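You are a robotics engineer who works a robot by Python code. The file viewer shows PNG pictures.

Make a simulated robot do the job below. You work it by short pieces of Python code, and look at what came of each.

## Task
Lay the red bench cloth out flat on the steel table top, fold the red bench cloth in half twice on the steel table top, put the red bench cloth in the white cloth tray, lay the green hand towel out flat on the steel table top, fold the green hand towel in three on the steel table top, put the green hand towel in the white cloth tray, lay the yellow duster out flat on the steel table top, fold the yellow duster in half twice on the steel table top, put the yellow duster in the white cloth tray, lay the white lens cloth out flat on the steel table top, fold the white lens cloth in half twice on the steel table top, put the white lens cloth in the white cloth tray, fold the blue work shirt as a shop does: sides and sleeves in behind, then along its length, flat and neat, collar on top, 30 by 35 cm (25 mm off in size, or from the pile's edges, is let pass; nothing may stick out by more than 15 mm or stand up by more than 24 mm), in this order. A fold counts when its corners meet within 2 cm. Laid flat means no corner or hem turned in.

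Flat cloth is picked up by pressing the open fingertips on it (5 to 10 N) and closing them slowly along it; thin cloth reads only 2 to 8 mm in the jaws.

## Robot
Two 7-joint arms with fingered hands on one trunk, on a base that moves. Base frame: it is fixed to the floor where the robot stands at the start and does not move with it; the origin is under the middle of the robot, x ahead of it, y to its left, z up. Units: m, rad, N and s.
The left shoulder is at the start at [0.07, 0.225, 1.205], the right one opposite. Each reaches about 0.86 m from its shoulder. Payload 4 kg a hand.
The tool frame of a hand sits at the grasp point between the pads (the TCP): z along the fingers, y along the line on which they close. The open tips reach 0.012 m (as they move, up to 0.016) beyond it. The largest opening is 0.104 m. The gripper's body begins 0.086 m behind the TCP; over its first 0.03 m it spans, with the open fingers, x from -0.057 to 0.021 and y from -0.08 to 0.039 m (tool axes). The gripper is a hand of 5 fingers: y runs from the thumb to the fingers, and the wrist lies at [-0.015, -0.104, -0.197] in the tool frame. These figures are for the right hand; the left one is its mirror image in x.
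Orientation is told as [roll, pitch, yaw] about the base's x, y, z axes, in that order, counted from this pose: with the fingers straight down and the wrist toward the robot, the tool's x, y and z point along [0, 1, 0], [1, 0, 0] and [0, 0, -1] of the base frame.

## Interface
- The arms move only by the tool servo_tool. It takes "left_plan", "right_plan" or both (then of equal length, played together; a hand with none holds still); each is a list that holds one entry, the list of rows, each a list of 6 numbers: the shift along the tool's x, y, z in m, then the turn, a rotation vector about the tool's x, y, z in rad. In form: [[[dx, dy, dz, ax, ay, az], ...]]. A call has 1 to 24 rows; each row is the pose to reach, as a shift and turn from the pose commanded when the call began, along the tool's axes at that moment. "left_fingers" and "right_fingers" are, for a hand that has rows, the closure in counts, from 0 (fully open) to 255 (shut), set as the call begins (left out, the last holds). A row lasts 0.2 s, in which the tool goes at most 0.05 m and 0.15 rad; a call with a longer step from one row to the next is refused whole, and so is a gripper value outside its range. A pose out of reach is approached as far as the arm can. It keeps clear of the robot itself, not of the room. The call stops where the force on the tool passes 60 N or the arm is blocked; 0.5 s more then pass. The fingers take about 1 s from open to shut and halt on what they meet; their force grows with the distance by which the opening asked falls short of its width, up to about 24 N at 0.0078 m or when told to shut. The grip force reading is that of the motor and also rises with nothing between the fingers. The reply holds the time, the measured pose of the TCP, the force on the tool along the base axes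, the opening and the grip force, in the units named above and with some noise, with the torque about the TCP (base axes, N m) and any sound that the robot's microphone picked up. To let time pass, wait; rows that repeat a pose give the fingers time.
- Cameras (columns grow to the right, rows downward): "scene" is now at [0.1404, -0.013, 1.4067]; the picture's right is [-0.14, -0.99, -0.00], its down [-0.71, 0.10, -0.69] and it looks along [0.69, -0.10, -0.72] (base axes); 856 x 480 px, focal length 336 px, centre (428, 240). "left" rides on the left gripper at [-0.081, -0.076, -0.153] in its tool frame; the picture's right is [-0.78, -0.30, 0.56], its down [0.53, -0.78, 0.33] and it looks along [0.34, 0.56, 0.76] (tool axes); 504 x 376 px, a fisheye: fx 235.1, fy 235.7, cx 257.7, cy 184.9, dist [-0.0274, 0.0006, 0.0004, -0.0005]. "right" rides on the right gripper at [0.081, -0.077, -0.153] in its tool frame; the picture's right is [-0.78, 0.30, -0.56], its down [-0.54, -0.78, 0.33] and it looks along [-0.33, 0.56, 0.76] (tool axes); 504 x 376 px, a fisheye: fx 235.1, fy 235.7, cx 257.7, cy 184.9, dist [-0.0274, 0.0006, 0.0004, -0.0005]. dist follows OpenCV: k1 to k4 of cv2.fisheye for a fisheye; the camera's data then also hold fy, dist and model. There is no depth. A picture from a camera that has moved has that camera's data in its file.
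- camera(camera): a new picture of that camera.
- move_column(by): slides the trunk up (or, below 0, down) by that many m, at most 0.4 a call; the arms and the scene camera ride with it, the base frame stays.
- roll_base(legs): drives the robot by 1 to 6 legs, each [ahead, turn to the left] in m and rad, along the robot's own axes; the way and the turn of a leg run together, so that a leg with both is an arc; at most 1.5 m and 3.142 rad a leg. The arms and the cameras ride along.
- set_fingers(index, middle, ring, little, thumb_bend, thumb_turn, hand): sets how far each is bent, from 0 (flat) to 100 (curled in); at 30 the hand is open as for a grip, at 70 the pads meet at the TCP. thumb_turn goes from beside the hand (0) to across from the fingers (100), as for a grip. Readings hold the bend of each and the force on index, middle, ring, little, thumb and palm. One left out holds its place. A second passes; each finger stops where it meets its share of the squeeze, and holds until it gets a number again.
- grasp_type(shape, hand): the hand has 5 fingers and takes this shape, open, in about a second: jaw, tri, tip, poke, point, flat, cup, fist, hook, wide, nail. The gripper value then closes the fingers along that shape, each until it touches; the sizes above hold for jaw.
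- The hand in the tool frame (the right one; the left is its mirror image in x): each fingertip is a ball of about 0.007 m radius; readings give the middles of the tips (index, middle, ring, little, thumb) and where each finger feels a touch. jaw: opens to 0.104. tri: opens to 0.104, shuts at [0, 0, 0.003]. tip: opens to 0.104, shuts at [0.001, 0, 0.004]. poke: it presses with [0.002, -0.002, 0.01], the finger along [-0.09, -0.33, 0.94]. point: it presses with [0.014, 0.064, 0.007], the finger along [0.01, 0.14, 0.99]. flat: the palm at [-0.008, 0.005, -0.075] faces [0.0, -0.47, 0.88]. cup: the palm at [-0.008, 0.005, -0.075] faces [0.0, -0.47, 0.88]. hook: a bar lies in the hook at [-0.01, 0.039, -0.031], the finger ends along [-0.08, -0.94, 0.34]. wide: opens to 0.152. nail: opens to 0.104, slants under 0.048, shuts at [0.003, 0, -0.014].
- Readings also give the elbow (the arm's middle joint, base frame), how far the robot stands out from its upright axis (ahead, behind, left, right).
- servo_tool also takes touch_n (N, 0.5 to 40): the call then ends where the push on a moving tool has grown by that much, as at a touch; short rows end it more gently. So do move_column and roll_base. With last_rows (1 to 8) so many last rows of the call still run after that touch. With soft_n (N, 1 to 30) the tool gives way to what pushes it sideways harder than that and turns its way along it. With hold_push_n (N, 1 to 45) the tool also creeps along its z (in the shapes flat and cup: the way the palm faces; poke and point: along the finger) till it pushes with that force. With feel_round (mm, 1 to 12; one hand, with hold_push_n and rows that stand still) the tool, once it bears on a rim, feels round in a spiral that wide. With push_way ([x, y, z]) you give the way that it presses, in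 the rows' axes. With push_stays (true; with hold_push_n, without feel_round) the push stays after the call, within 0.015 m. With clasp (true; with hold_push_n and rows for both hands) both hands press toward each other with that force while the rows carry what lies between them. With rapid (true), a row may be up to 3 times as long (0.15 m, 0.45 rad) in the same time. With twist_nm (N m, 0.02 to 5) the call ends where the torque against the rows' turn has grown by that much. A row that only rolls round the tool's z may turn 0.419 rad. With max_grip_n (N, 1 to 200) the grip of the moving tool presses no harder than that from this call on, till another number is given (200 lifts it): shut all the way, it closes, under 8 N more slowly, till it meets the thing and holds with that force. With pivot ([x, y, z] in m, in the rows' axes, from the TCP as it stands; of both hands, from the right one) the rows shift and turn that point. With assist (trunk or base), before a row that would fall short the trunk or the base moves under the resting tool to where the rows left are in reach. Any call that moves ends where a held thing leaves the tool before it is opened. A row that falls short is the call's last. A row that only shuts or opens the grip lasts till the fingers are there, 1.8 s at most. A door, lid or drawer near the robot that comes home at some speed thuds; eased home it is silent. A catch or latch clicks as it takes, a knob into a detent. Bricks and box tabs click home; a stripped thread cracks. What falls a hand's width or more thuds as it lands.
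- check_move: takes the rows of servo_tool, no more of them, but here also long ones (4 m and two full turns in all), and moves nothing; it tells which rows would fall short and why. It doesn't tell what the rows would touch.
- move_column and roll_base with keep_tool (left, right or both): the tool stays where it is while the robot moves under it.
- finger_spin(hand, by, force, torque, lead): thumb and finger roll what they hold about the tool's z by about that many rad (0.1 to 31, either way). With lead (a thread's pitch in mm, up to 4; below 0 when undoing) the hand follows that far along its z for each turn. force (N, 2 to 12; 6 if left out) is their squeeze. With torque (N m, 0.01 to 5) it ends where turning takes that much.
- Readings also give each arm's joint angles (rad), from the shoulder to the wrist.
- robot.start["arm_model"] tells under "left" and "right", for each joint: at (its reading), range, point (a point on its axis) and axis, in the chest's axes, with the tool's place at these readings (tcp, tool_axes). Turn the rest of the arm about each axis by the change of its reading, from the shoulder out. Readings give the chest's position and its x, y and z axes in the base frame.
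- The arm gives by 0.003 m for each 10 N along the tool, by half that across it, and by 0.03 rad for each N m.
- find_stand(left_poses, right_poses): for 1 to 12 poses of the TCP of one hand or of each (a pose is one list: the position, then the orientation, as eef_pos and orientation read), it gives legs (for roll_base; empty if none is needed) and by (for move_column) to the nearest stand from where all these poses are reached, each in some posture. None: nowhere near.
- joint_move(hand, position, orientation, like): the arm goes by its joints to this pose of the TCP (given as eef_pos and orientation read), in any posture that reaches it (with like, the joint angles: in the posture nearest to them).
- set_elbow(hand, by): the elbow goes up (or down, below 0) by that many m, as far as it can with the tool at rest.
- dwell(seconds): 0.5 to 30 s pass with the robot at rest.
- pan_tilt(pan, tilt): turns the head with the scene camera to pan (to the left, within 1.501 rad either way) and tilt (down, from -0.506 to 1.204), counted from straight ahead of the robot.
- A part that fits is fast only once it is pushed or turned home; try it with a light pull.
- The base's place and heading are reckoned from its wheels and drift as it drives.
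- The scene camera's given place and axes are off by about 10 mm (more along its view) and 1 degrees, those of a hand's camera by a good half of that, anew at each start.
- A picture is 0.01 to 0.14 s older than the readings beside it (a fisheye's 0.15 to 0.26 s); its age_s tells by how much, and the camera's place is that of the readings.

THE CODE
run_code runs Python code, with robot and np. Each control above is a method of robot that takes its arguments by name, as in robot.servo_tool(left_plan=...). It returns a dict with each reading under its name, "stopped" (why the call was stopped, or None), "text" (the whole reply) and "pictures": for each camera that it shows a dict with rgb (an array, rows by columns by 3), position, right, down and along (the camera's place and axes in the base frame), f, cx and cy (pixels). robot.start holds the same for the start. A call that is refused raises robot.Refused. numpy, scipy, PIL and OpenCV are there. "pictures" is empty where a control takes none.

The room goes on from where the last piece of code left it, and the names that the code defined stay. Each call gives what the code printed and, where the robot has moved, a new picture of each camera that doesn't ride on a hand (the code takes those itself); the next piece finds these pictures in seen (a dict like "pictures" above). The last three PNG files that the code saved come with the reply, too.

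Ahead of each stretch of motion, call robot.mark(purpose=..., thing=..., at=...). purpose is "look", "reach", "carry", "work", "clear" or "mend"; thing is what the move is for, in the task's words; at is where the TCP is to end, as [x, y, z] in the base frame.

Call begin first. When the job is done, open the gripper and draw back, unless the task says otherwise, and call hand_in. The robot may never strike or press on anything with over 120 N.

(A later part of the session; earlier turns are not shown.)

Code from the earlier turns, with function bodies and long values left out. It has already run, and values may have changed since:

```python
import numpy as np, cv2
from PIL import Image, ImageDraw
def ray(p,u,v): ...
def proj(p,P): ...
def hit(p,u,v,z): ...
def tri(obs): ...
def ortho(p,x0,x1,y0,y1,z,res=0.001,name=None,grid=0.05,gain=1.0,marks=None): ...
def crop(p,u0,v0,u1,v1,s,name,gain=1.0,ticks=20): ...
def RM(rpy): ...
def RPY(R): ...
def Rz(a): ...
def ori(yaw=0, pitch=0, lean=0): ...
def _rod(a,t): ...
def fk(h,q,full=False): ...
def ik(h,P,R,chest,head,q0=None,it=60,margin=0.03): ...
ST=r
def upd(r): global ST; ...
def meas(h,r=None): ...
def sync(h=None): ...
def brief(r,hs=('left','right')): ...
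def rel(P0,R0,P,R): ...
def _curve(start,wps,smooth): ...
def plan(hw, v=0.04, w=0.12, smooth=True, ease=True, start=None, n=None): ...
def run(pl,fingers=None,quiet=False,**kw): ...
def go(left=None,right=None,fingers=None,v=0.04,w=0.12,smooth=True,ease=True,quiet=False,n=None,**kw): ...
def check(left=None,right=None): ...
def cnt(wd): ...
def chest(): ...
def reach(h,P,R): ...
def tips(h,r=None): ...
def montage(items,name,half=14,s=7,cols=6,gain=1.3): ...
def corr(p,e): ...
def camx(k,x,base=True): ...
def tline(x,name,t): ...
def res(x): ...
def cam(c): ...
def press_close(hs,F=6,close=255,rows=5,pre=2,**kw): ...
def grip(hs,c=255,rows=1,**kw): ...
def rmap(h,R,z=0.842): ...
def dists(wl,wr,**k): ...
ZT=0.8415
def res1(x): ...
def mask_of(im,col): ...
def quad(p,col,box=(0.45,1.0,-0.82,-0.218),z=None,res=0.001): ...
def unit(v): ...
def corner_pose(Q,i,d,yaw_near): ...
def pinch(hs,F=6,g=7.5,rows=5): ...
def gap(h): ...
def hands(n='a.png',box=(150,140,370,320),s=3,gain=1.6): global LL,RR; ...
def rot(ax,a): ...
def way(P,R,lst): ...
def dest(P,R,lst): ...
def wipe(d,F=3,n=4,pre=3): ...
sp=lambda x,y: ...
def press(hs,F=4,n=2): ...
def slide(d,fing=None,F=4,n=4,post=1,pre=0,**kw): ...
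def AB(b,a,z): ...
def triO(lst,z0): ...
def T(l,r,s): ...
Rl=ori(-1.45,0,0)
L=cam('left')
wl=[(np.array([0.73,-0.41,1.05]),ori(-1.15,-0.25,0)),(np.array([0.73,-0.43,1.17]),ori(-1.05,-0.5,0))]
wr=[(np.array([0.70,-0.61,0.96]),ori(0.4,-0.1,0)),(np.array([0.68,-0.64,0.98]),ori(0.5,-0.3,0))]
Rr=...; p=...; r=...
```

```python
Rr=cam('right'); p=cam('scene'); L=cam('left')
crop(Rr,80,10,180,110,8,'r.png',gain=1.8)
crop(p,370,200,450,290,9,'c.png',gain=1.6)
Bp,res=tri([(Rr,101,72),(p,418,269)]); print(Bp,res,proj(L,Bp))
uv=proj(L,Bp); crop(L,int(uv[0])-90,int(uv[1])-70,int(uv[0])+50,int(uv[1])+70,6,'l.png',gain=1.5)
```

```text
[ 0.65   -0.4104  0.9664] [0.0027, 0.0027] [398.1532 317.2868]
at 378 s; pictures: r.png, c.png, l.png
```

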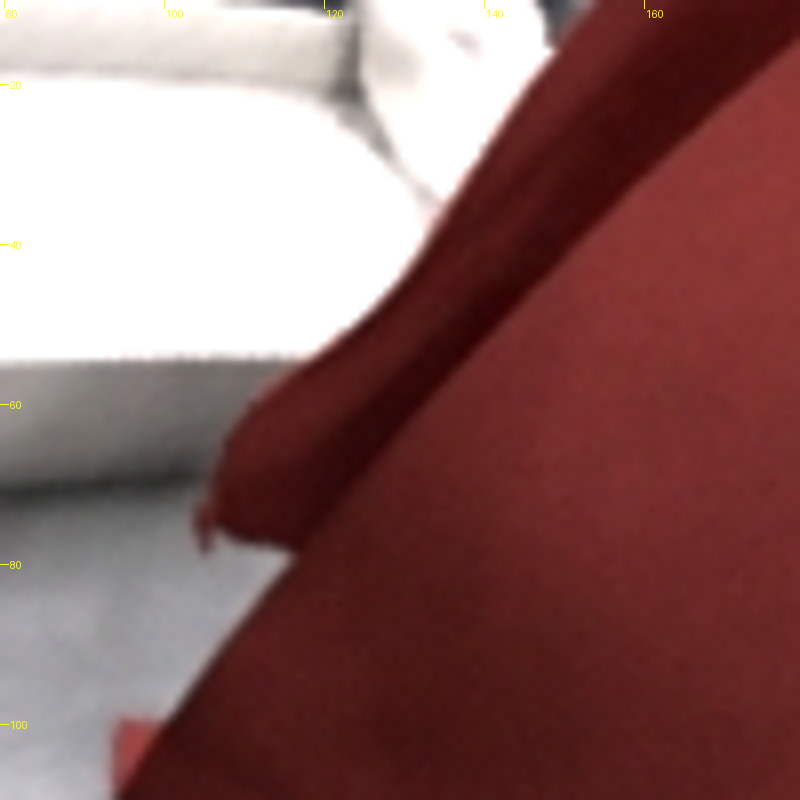

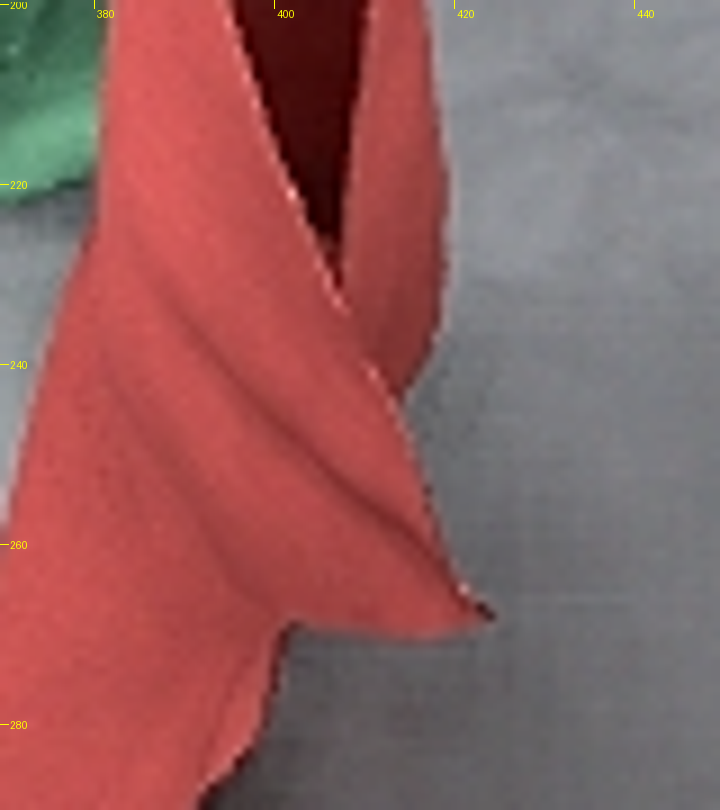

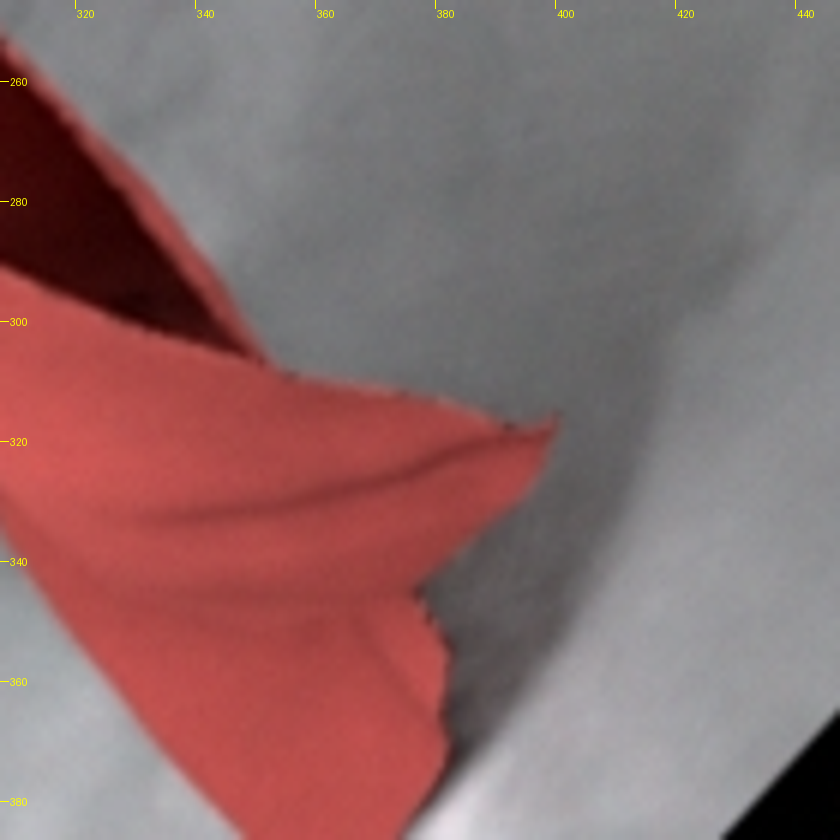

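```python
upd(robot.dwell(seconds=4))
Rr=cam('right'); p=cam('scene'); L=cam('left')
crop(Rr,80,10,180,110,8,'r.png',gain=1.8)
crop(p,370,200,450,290,9,'c.png',gain=1.6)
crop(L,320,260,440,380,7,'l.png',gain=1.5)
```

```text
at 382 s; pictures: scene, r.png, c.png, l.png
```

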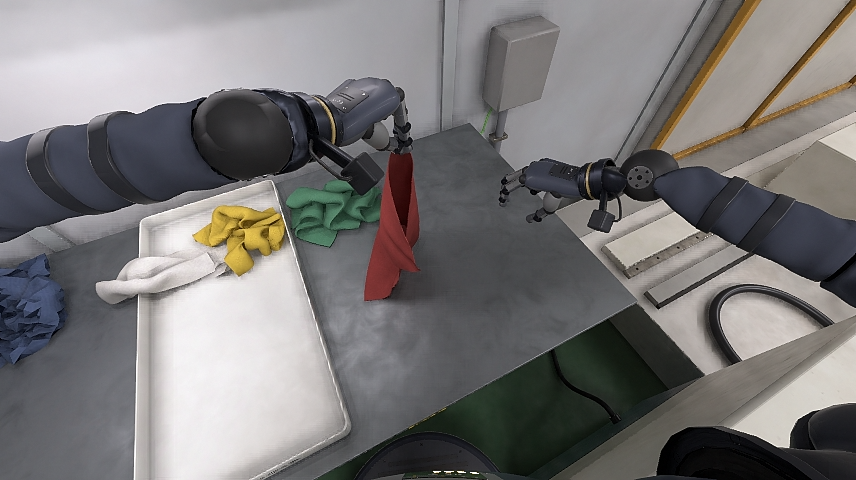

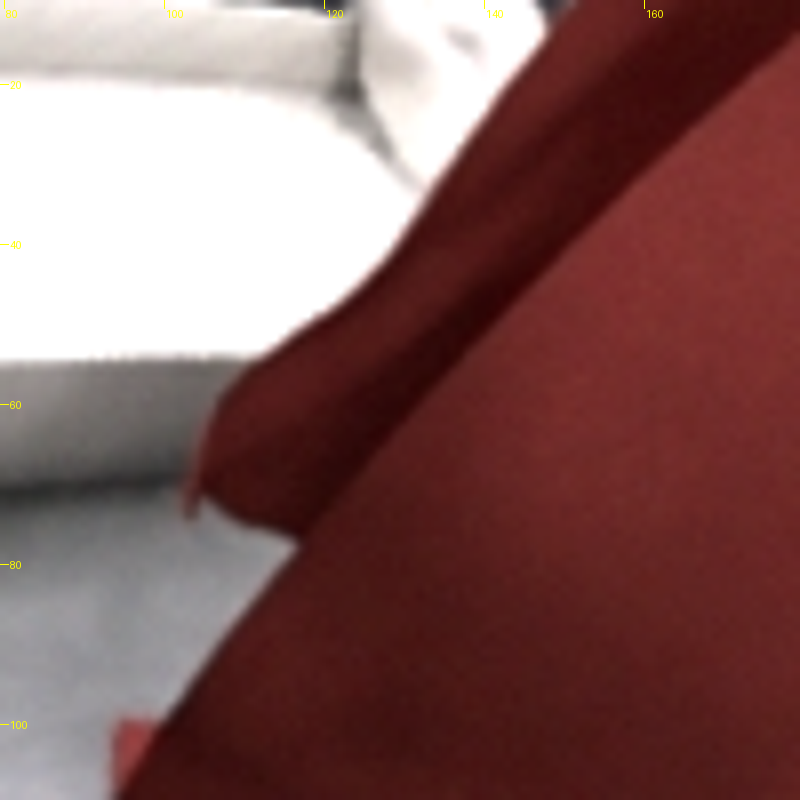

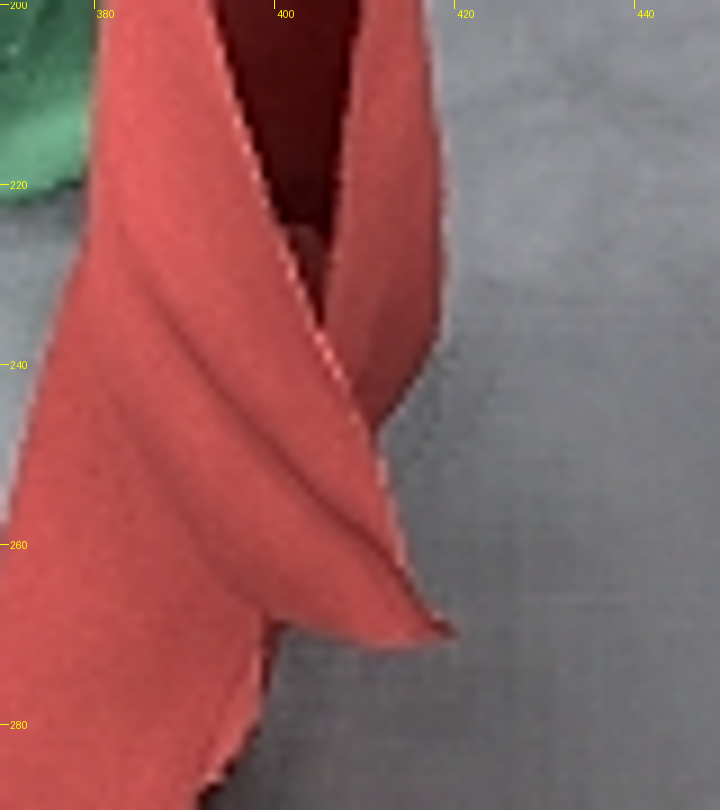

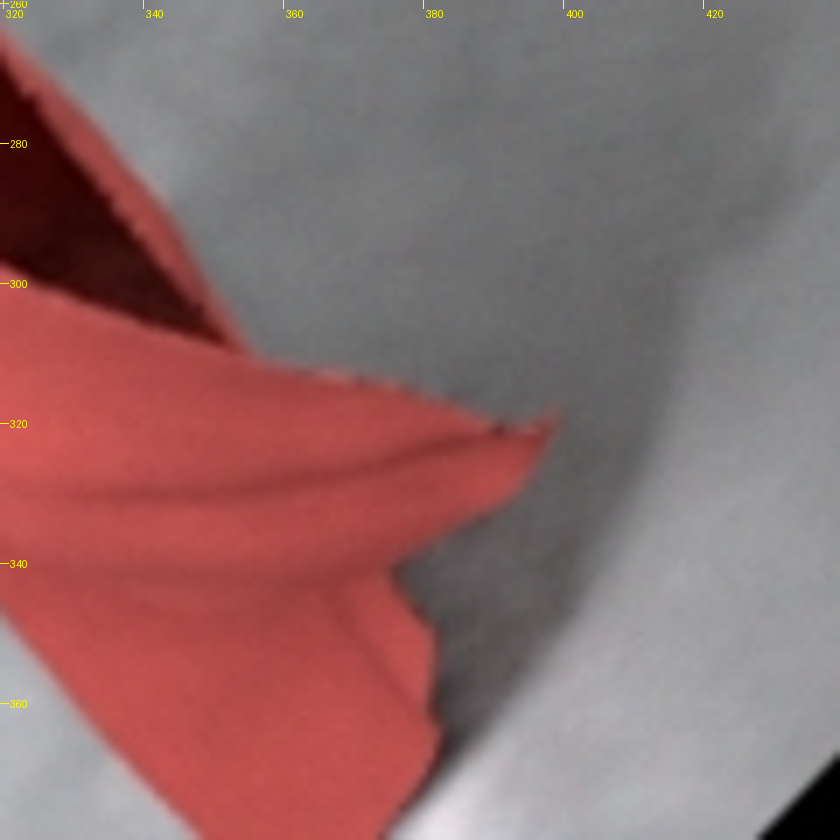

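```python
Bp,res=tri([(Rr,103,74),(p,420.5,270),(L,400,318)]); print(Bp,res)
def curve(pa,pts,pb,poly,zr=(0.84,1.2)):
    # points in camera pa matched on a polyline in camera pb
    poly=np.array(poly,float); out=[]
    dense=np.concatenate([np.linspace(poly[i],poly[i+1],40) for i in range(len(poly)-1)])
    for (a,b) in pts:
        best=min(((sum(t[1]),t[0]) for t in (tri([(pa,a,b),(pb,c,d)]) for c,d in dense)),key=lambda t:t[0])
        out.append(np.r_[best[1],best[0]])
    return np.round(np.array(out),3)
print('upper',curve(p,[(416,266),(413.5,258),(411,247),(405,235)],Rr,[(103,70),(107,59),(120,49),(128,41),(140,23),(152,9)]))
print('lower',curve(p,[(413,271.5),(406,270.5),(400,268.5)],Rr,[(105,71),(110,75),(117,77),(125,80)]))
print(tri([(p,400,268),(L,375,341)]),tri([(p,413,271.5),(L,393,330)]))
print('other edge',curve(p,[(409.5,200),(407,220),(405.5,233)],Rr,[(98,104),(117,77),(135,57),(160,32),(180,13)]))
print(RPY(ori(0,0,1.0)) , ori(0,0,1.0),ori(0,0,-1.0))
```

```text
[ 0.6493 -0.4125  0.964 ] [0.0006, 0.0023, 0.0027]
upper [[ 0.652 -0.407  0.981  0.   ]
 [ 0.662 -0.408  0.992  0.   ]
 [ 0.67  -0.408  1.014  0.   ]
 [ 0.679 -0.403  1.039  0.   ]]
lower [[ 0.656 -0.402  0.961  0.001]
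 [ 0.669 -0.394  0.95   0.   ]
 [ 0.683 -0.388  0.942  0.   ]]
(array([ 0.6761, -0.3824,  0.9556]), [0.0034, 0.0034]) (array([ 0.653 , -0.3975,  0.9656]), [0.0037, 0.0037])
other edge [[ 0.711 -0.427  1.06   0.026]
 [ 0.704 -0.418  1.042  0.   ]
 [ 0.699 -0.411  1.016  0.   ]]
[1. 0. 0.] [[ 0.      1.      0.    ]
 [ 0.5403  0.      0.8415]
 [ 0.8415  0.     -0.5403]] [[ 0.      1.      0.    ]
 [ 0.5403  0.     -0.8415]
 [-0.8415  0.     -0.5403]]
at 382 s; pictures: none, as the robot has not moved
```

```python
def frame(y,z):
    z=unit(np.array(z,float)); y=np.array(y,float); y=unit(y-(y@z)*z); return np.c_[np.cross(y,z),y,z]
Rq=frame([-0.6,0.78,0.18],[0.68,0.5,-0.53])
P=np.array([0.663,-0.402,0.971])-0.004*Rq[:,2]+0.003*Rq[:,0]
pre=P-0.06*Rq[:,2]
mid=np.array([0.62,-0.55,1.0])
from scipy.spatial.transform import Rotation as Rot, Slerp
def mixR(Ra,Rb,t): return Slerp([0,1],Rot.from_matrix([Ra,Rb]))(t).as_matrix()
wr=[(mid,mixR(meas('right')[1],Rq,0.6)),(pre,Rq)]
r=check(right=wr+[(P,Rq)]); print(r['text'][:200],RPY(Rq))
if 'every row is in reach' in r['text']:
    robot.mark(purpose='reach',thing='red bench cloth',at=list(P))
    r=go(right=wr,fingers={'right':cnt(0.042)},v=0.06); sync()
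    Rr=cam('right'); p=cam('scene'); L=cam('left')
    crop(Rr,170,100,330,260,6,'r.png',gain=1.7); crop(L,320,260,440,380,7,'l.png',gain=1.5)
    print(proj(Rr,Bp),proj(L,Bp))
```

```text
every row is in reach
right fingertips at the last pose, as now bent (base frame): [[0.64, -0.379, 0.966], [0.649, -0.376, 0.981], [0.636, -0.432, 1.021], [0.637, -0.434, 1.034], [0.674, -0.426, 0.967]]
every row is in reach
right fingertips at the last pose, as now bent (base frame): [[0.64, -0.379, 0.966], [0.649, -0.376, 0.981], [0.636, -0.432, 1.021], [0.637, -0.434, 1.034], [0.674, -0.426, 0.967 [-1.0055 -0.1205  2.1287]
right p [0.6163, -0.4336, 1.0047] o [-1.004, -0.12, 2.133] F [-0.4, 0.2, 0.3] w 0.0423 gf 0.0 ff [0.1, 0.0, 0.1, 0.0, 0.0, 0.1] el [0.2567, -0.7401, 1.1074]
t 385.6 stopped None 
[219.0648 244.0972] [399.3274 316.1195]
at 386 s; pictures: scene, r.png, l.png
```

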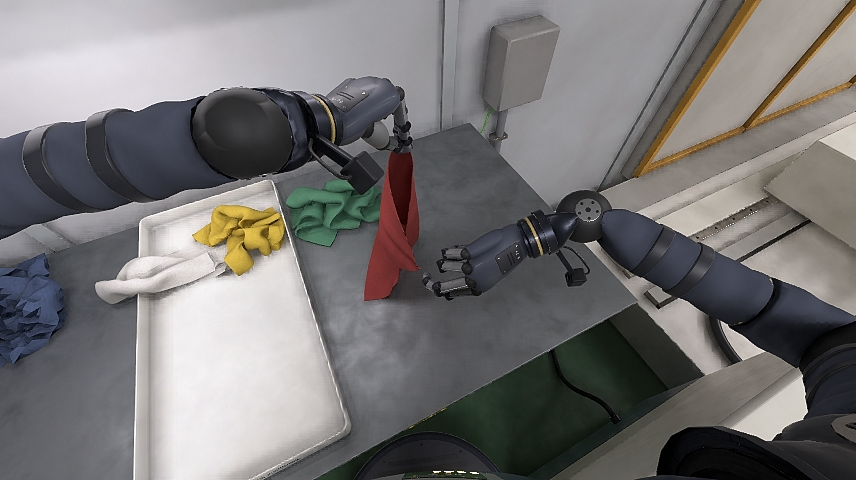

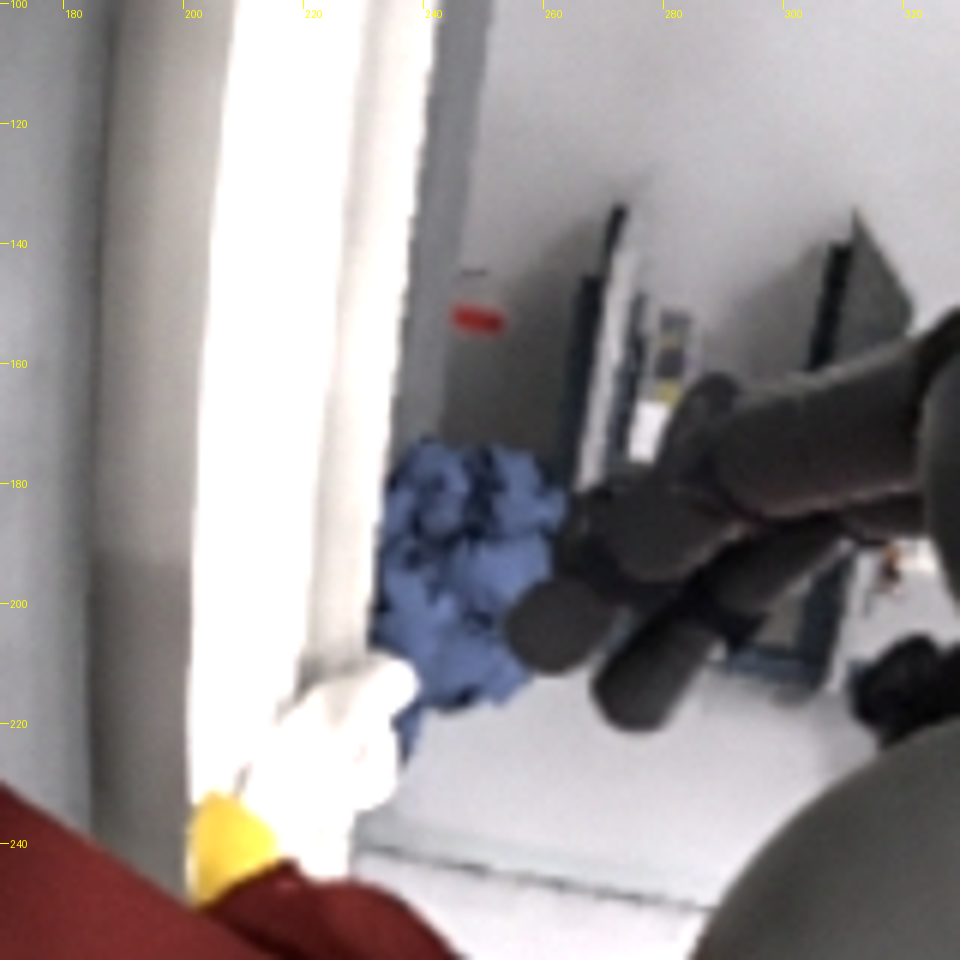

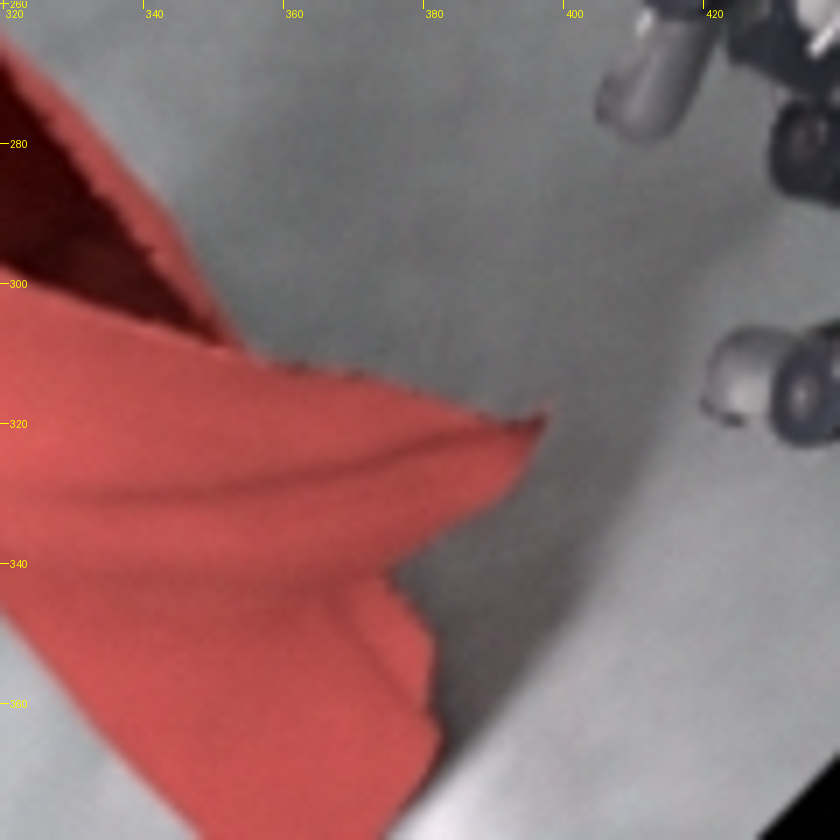

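```python
r=go(right=[(P,Rq)],v=0.035); sync()
L=cam('left'); crop(L,320,260,440,380,5,'l0.png',gain=1.5)
r=grip(['right'],255,rows=7,max_grip_n=6); sync(); print(gap('right'))
Rr=cam('right'); L=cam('left'); crop(Rr,190,160,330,300,6,'r.png',gain=1.9); crop(L,320,260,440,380,5,'l.png',gain=1.5)
```

```text
right p [0.6576, -0.4044, 0.9725] o [-1.004, -0.122, 2.135] F [-0.2, -0.1, 0.2] w 0.0423 gf 0.1 ff [0.0, 0.0, 0.0, 0.1, 0.0, 0.0] el [0.2991, -0.7123, 1.0713]
t 386.4 stopped None 
right p [0.658, -0.4062, 0.9715] o [-1.004, -0.122, 2.133] F [-0.3, -0.5, 0.3] w 0.0 gf 5.2 ff [0.1, 0.0, 0.0, 0.1, 0.0, 0.0] el [0.2991, -0.7123, 1.0713]
t 390.0 stopped None 
[0.0132, 0.0155]
at 390 s; pictures: scene, l0.png, r.png, l.png
```

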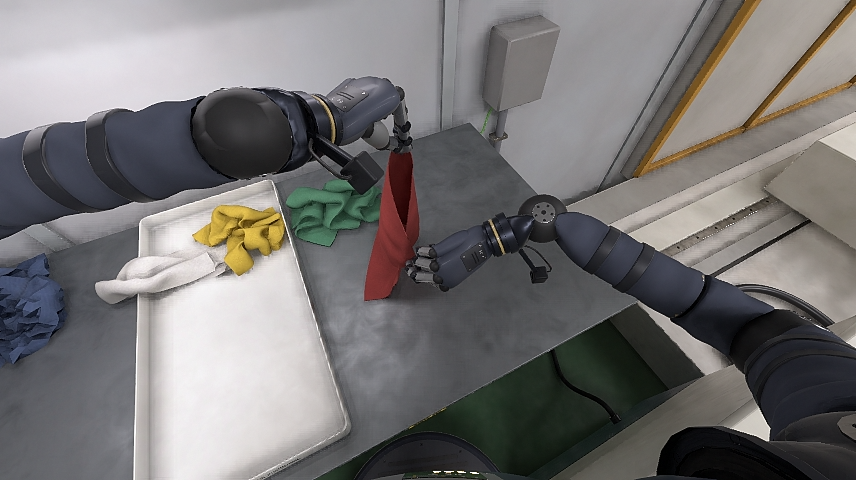

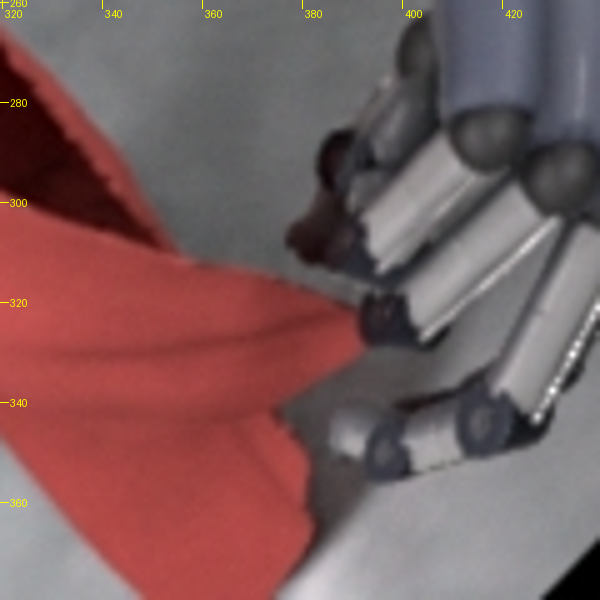

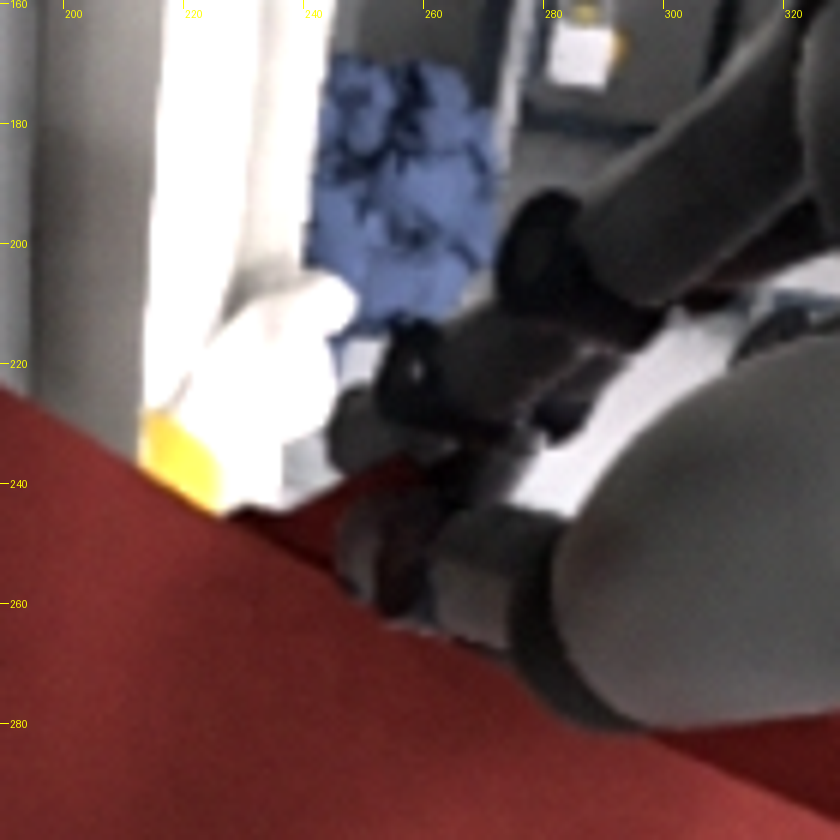

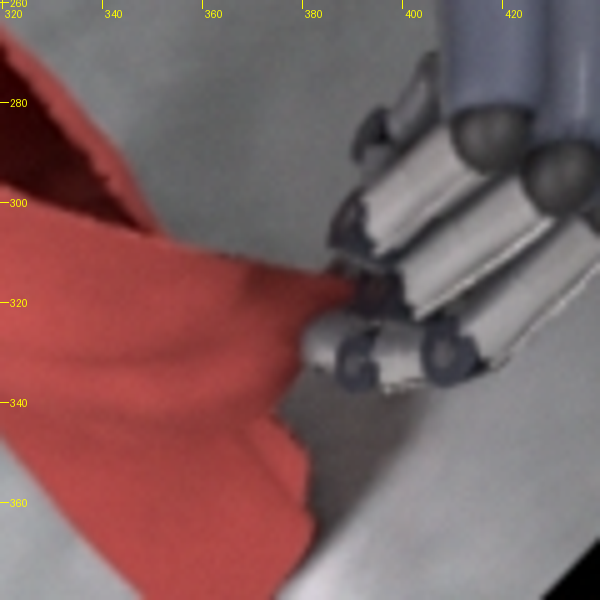

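```python
print(ST['trunk travel left (down, up)'],ST['left_joint angles'],ST['right_joint angles'])
th=-0.45; e2=np.array([np.cos(th),np.sin(th),0]); u=np.array([-e2[1],e2[0],0]); A=np.array([0.625,-0.295,ZT])
Pl,Rl=meas('left'); Pr,Rq=meas('right')
for (pr,lr) in [(-0.3,-0.3),(-0.5,-0.5),(-0.6,0),(-0.2,-0.7),(-0.8,-0.4)]:
    RqH=ori(1.3,pr,lr); RlH=ori(-1.35,-0.5,0)
    wl=[(np.array([0.79,-0.43,1.2]),ori(-1.15,-0.5,0)),(AB(0.235,0.0,1.225),RlH)]
    wr=[(np.array([0.66,-0.36,1.06]),mixR(Rq,RqH,0.5)),(AB(0.03,0.0,1.225),RqH)]
    r=check(left=wl,right=wr); print(pr,lr,r['text'][:330].replace('\n',' | '))
    P,R=wr[-1]; print('  wristR',np.round(P+R@[-0.015,-0.104,-0.197],3),'cam',np.round(P+R@[0.081,-0.077,-0.153],3))
P,R=wl[-1]; print('  wristL',np.round(P+R@[0.015,-0.104,-0.197],3),'cam',np.round(P+R@[-0.081,-0.077,-0.153],3))
print(dists(wl,wr))
```

```text
[-0.783, 0.157] [1.463, 0.675, -1.426, 2.196, 0.602, -0.969, 1.084] [0.524, 0.745, -0.874, 1.848, 1.944, -0.948, -2.335]
every row is in reach
left fingertips at the last pose, as now bent (base frame): [[0.827, -0.4, 1.221], [0.846, -0.399, 1.22], [0.852, -0.357, 1.28], [0.864, -0.352, 1.284], [0.835, -0.397, 1.219]]
right fingertips at the last pose, as now bent (base frame): [[0.646, -0.303, 1.218], [0.662, -0.306, 1.221], [0.65, -0.332, 1.287], [0.658, -0.338, 1.296], [0.65, -0.316, 1.216]]
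-0.3 -0.3 every row is in reach | left fingertips at the last pose, as now bent (base frame): [[0.827, -0.4, 1.221], [0.846, -0.399, 1.22], [0.852, -0.357, 1.28], [0.864, -0.352, 1.284], [0.835, -0.397, 1.219]] | right fingertips at the last pose, as now bent (base frame): [[0.646, -0.303, 1.218], [0.662, -0.306, 1.221], [0.65, -0.332, 1.287]
  wristR [ 0.568 -0.447  1.378] cam [ 0.505 -0.381  1.319]
every row is in reach
left fingertips at the last pose, as now bent (base frame): [[0.827, -0.4, 1.221], [0.846, -0.399, 1.22], [0.852, -0.357, 1.28], [0.864, -0.352, 1.284], [0.835, -0.397, 1.219]]
right fingertips at the last pose, as now bent (base frame): [[0.648, -0.301, 1.218], [0.662, -0.306, 1.223], [0.633, -0.34, 1.28], [0.639, -0.347, 1.29], [0.652, -0.315, 1.214]]
-0.5 -0.5 every row is in reach | left fingertips at the last pose, as now bent (base frame): [[0.827, -0.4, 1.221], [0.846, -0.399, 1.22], [0.852, -0.357, 1.28], [0.864, -0.352, 1.284], [0.835, -0.397, 1.219]] | right fingertips at the last pose, as now bent (base frame): [[0.648, -0.301, 1.218], [0.662, -0.306, 1.223], [0.633, -0.34, 1.28],
  wristR [ 0.526 -0.457  1.333] cam [ 0.483 -0.379  1.272]
every row is in reach
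left fingertips at the last pose, as now bent (base frame): [[0.827, -0.4, 1.221], [0.846, -0.399, 1.22], [0.852, -0.357, 1.28], [0.864, -0.352, 1.284], [0.835, -0.397, 1.219]]
right fingertips at the last pose, as now bent (base frame): [[0.645, -0.302, 1.221], [0.661, -0.303, 1.219], [0.665, -0.352, 1.273], [0.675, -0.359, 1.278], [0.65, -0.313, 1.213]]
-0.6 0 every row is in reach | left fingertips at the last pose, as now bent (base frame): [[0.827, -0.4, 1.221], [0.846, -0.399, 1.22], [0.852, -0.357, 1.28], [0.864, -0.352, 1.284], [0.835, -0.397, 1.219]] | right fingertips at the last pose, as now bent (base frame): [[0.645, -0.302, 1.221], [0.661, -0.303, 1.219], [0.665, -0.352, 1.273
  wristR [ 0.614 -0.502  1.329] cam [ 0.534 -0.431  1.308]
every row is in reach
left fingertips at the last pose, as now bent (base frame): [[0.827, -0.4, 1.221], [0.846, -0.399, 1.22], [0.852, -0.357, 1.28], [0.864, -0.352, 1.284], [0.835, -0.397, 1.219]]
right fingertips at the last pose, as now bent (base frame): [[0.648, -0.303, 1.216], [0.662, -0.307, 1.224], [0.626, -0.318, 1.286], [0.63, -0.322, 1.298], [0.652, -0.317, 1.218]]
-0.2 -0.7 every row is in reach | left fingertips at the last pose, as now bent (base frame): [[0.827, -0.4, 1.221], [0.846, -0.399, 1.22], [0.852, -0.357, 1.28], [0.864, -0.352, 1.284], [0.835, -0.397, 1.219]] | right fingertips at the last pose, as now bent (base frame): [[0.648, -0.303, 1.216], [0.662, -0.307, 1.224], [0.626, -0.318, 1.286
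  wristR [ 0.505 -0.406  1.361] cam [ 0.474 -0.35   1.273]
every row is in reach
left fingertips at the last pose, as now bent (base frame): [[0.827, -0.4, 1.221], [0.846, -0.399, 1.22], [0.852, -0.357, 1.28], [0.864, -0.352, 1.284], [0.835, -0.397, 1.219]]
right fingertips at the last pose, as now bent (base frame): [[0.647, -0.3, 1.219], [0.662, -0.306, 1.223], [0.636, -0.357, 1.267], [0.642, -0.366, 1.274], [0.652, -0.312, 1.212]]
-0.8 -0.4 every row is in reach | left fingertips at the last pose, as now bent (base frame): [[0.827, -0.4, 1.221], [0.846, -0.399, 1.22], [0.852, -0.357, 1.28], [0.864, -0.352, 1.284], [0.835, -0.397, 1.219]] | right fingertips at the last pose, as now bent (base frame): [[0.647, -0.3, 1.219], [0.662, -0.306, 1.223], [0.636, -0.357, 1.267],
  wristR [ 0.536 -0.49   1.281] cam [ 0.487 -0.399  1.246]
  wristL [ 0.811 -0.213  1.348] cam [ 0.727 -0.277  1.322]
[0.214 0.213 0.211 0.208 0.205 0.202 0.198 0.196 0.197 0.202 0.205]
at 390 s; pictures: scene
```

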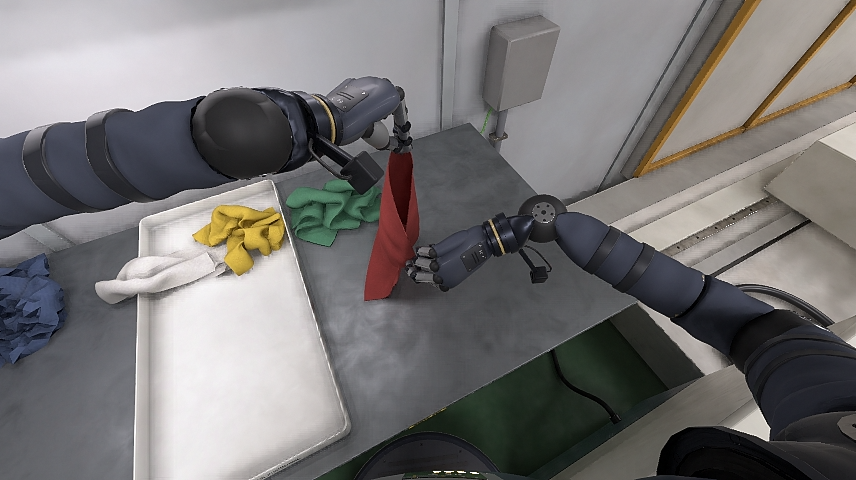

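```python
RqH=ori(1.3,-0.6,-0.1); RlH=ori(-1.45,-0.5,0)
wl=[(np.array([0.79,-0.43,1.2]),ori(-1.2,-0.5,0)),(AB(0.237,0.0,1.24),RlH)]
wr=[(np.array([0.66,-0.36,1.06]),mixR(Rq,RqH,0.5)),(AB(0.03,0.0,1.24),RqH)]
robot.mark(purpose='mend',thing='red bench cloth',at=list(wl[-1][0]))
r=go(left=wl,right=wr,v=0.04); sync(); print(gap('left'),gap('right'))
upd(robot.dwell(seconds=2))
Rr=cam('right'); L=cam('left'); p=cam('scene')
montage([L['rgb'],Rr['rgb']],'h.png') if False else Image.fromarray(np.hstack([L['rgb'],Rr['rgb']])).resize((1512,564)).save('h.png')
crop(p,250,60,550,380,3,'c.png',gain=1.4)
```

```text
left p [0.8372, -0.3991, 1.2381] o [0.002, -0.501, -1.453] F [-0.2, -0.1, -0.8] w 0.0001 gf 6.0 ff [0.0, 0.0, 0.1, 0.1, 0.0, 0.1] el [0.7156, 0.07, 1.3001]
right p [0.6539, -0.3059, 1.2407] o [-0.1, -0.6, 1.298] F [-0.3, -0.6, 0.6] w 0.0 gf 5.9 ff [0.1, 0.0, 0.0, 0.1, 0.1, 0.1] el [0.4377, -0.7241, 1.2066]
t 392.9 stopped None 
[0.0088, 0.0111] [0.0125, 0.0157]
at 397 s; pictures: scene, h.png, c.png
```

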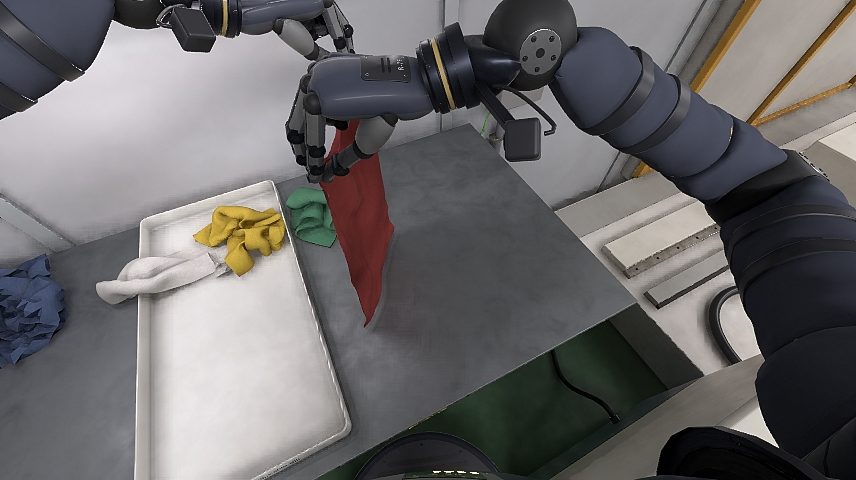

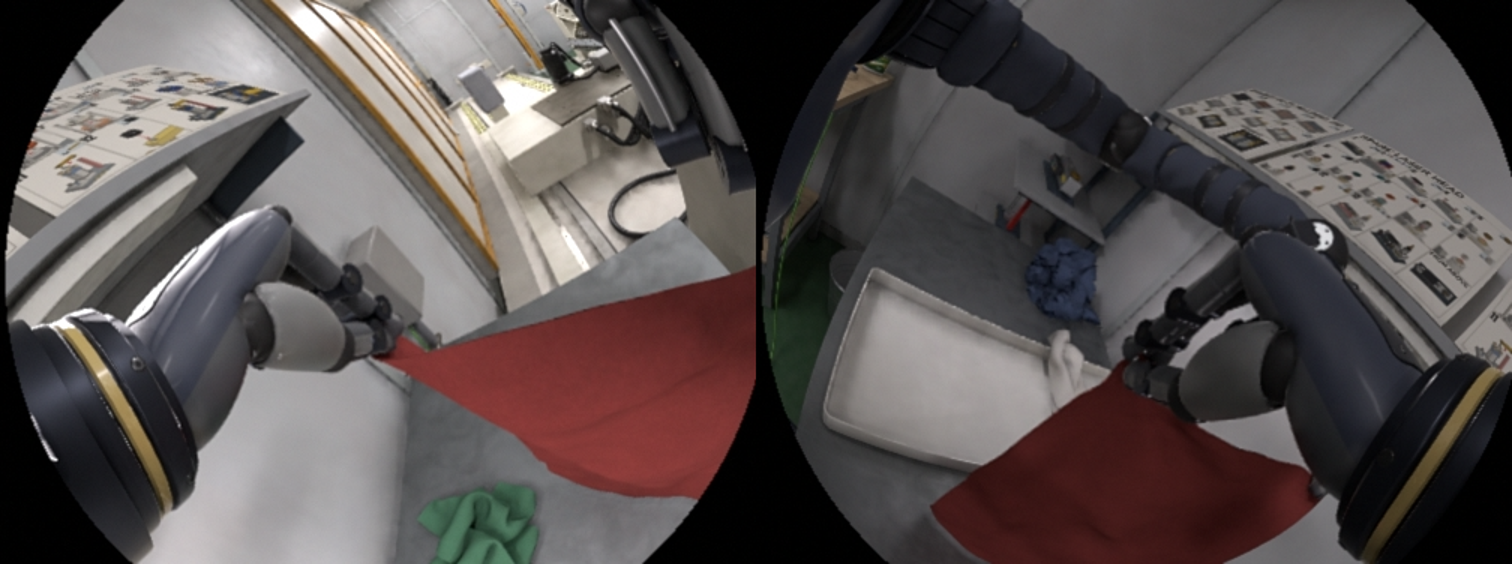

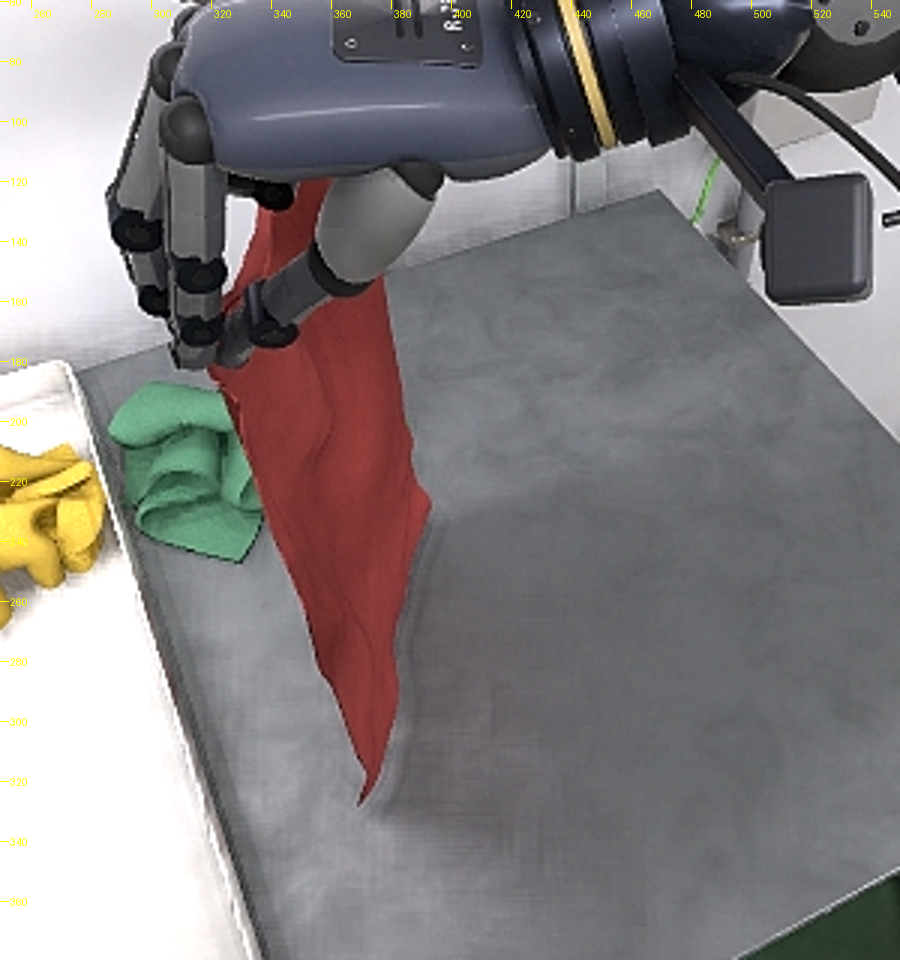

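```python
Rr=cam('right'); p=cam('scene')
for z in [0.843,0.85,0.86,0.87]:
    a=hit(p,369,328,z); b=hit(p,393,228,z); print(z,np.round(a,3),np.round(b,3),round(np.linalg.norm(a-b),3),proj(Rr,a),proj(Rr,b))
crop(Rr,90,230,390,376,4,'r.png',gain=2.2)
crop(p,340,190,420,340,7,'c.png',gain=1.6)
```

```text
0.843 [ 0.645 -0.297  0.843] [ 0.852 -0.436  0.843] 0.25 [112.2263 344.2746] [213.6144 404.7558]
0.85 [ 0.642 -0.297  0.85 ] [ 0.847 -0.435  0.85 ] 0.247 [111.6027 343.3209] [213.2991 404.2949]
0.86 [ 0.638 -0.297  0.86 ] [ 0.839 -0.432  0.86 ] 0.243 [110.684  341.9056] [212.8323 403.6103]
0.87 [ 0.633 -0.297  0.87 ] [ 0.832 -0.43   0.87 ] 0.239 [109.7312 340.4244] [212.3451 402.893 ]
at 397 s; pictures: r.png, c.png
```

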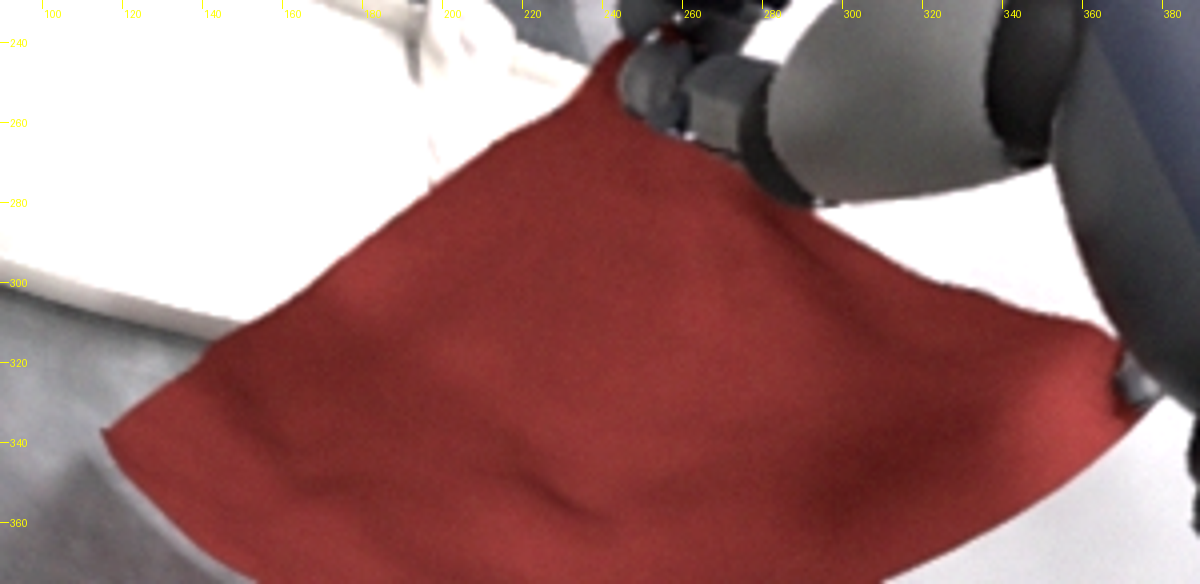

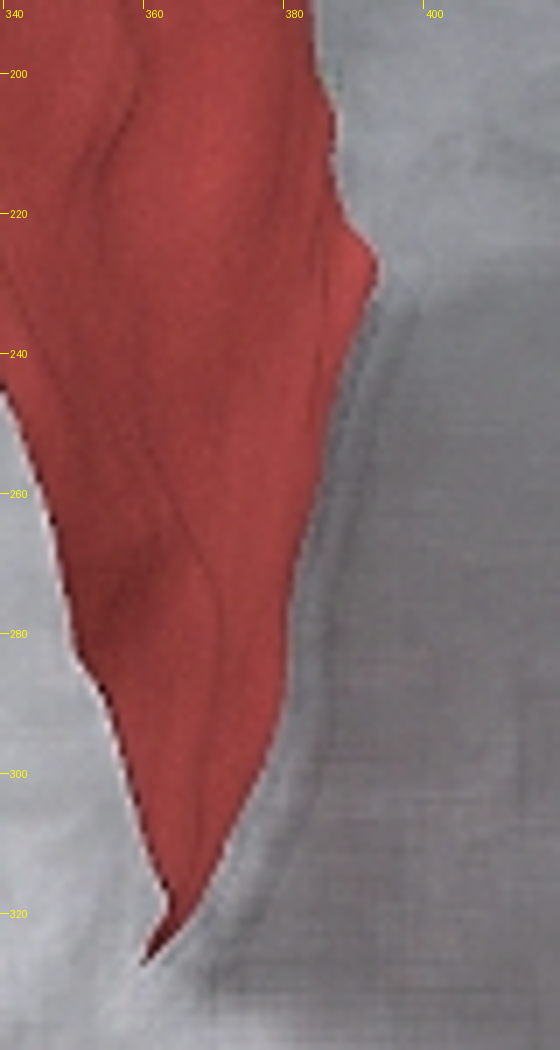

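```python
W=[(-0.025,0.028,1.19,0.228,1.235),(-0.07,0.024,1.15,0.226,1.188),(-0.125,0.018,1.115,0.224,1.125),(-0.18,0.012,1.072,0.219,1.072),(-0.22,0.010,1.045,0.217,1.045)]
RqM=ori(1.25,-0.25,0); RlM=ori(-1.5,-0.45,0)
wr=[(AB(br,a,zr),mixR(RqH,RqM,(k+1)/5)) for k,(a,br,zr,bl,zl) in enumerate(W)]
wl=[(AB(bl,a,zl),mixR(RlH,RlM,(k+1)/5)) for k,(a,br,zr,bl,zl) in enumerate(W)]
r=check(left=wl,right=wr); ok='every row is in reach' in r['text']; print(ok,dists(wl,wr))
if ok:
    robot.mark(purpose='work',thing='red bench cloth',at=list(wl[-1][0]))
    r=go(left=wl,right=wr,v=0.04); sync(); print(gap('left'),gap('right'))
    p=cam('scene'); crop(p,310,160,530,360,4,'c.png',gain=1.4)
    Rr=cam('right'); L=cam('left'); Image.fromarray(np.hstack([L['rgb'],Rr['rgb']])).resize((1512,564)).save('h.png')
else: print(r['text'])
```

```text
every row is in reach
left fingertips at the last pose, as now bent (base frame): [[0.717, -0.589, 1.043], [0.735, -0.59, 1.042], [0.748, -0.553, 1.103], [0.76, -0.549, 1.108], [0.725, -0.587, 1.041]]
right fingertips at the last pose, as now bent (base frame): [[0.529, -0.494, 1.04], [0.545, -0.497, 1.037], [0.553, -0.524, 1.105], [0.564, -0.53, 1.109], [0.532, -0.506, 1.036]]
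True [0.204 0.204 0.206 0.206 0.205 0.206 0.206 0.207 0.207 0.207 0.207]
left p [0.7263, -0.5858, 1.0473] o [0.002, -0.452, -1.496] F [1.0, -0.3, 0.3] w 0.0001 gf 5.2 ff [0.0, 0.0, 0.0, 0.0, 0.0, 0.0] el [0.7236, -0.0982, 1.2172]
right p [0.5369, -0.4972, 1.0429] o [-0.004, -0.248, 1.247] F [-0.3, 0.0, -0.9] w 0.0 gf 6.5 ff [0.0, 0.0, 0.0, 0.0, 0.0, 0.0] el [0.2258, -0.7894, 1.2101]
t 399.9 stopped None 
[0.0083, 0.0111] [0.0125, 0.0157]
at 400 s; pictures: scene, c.png, h.png
```

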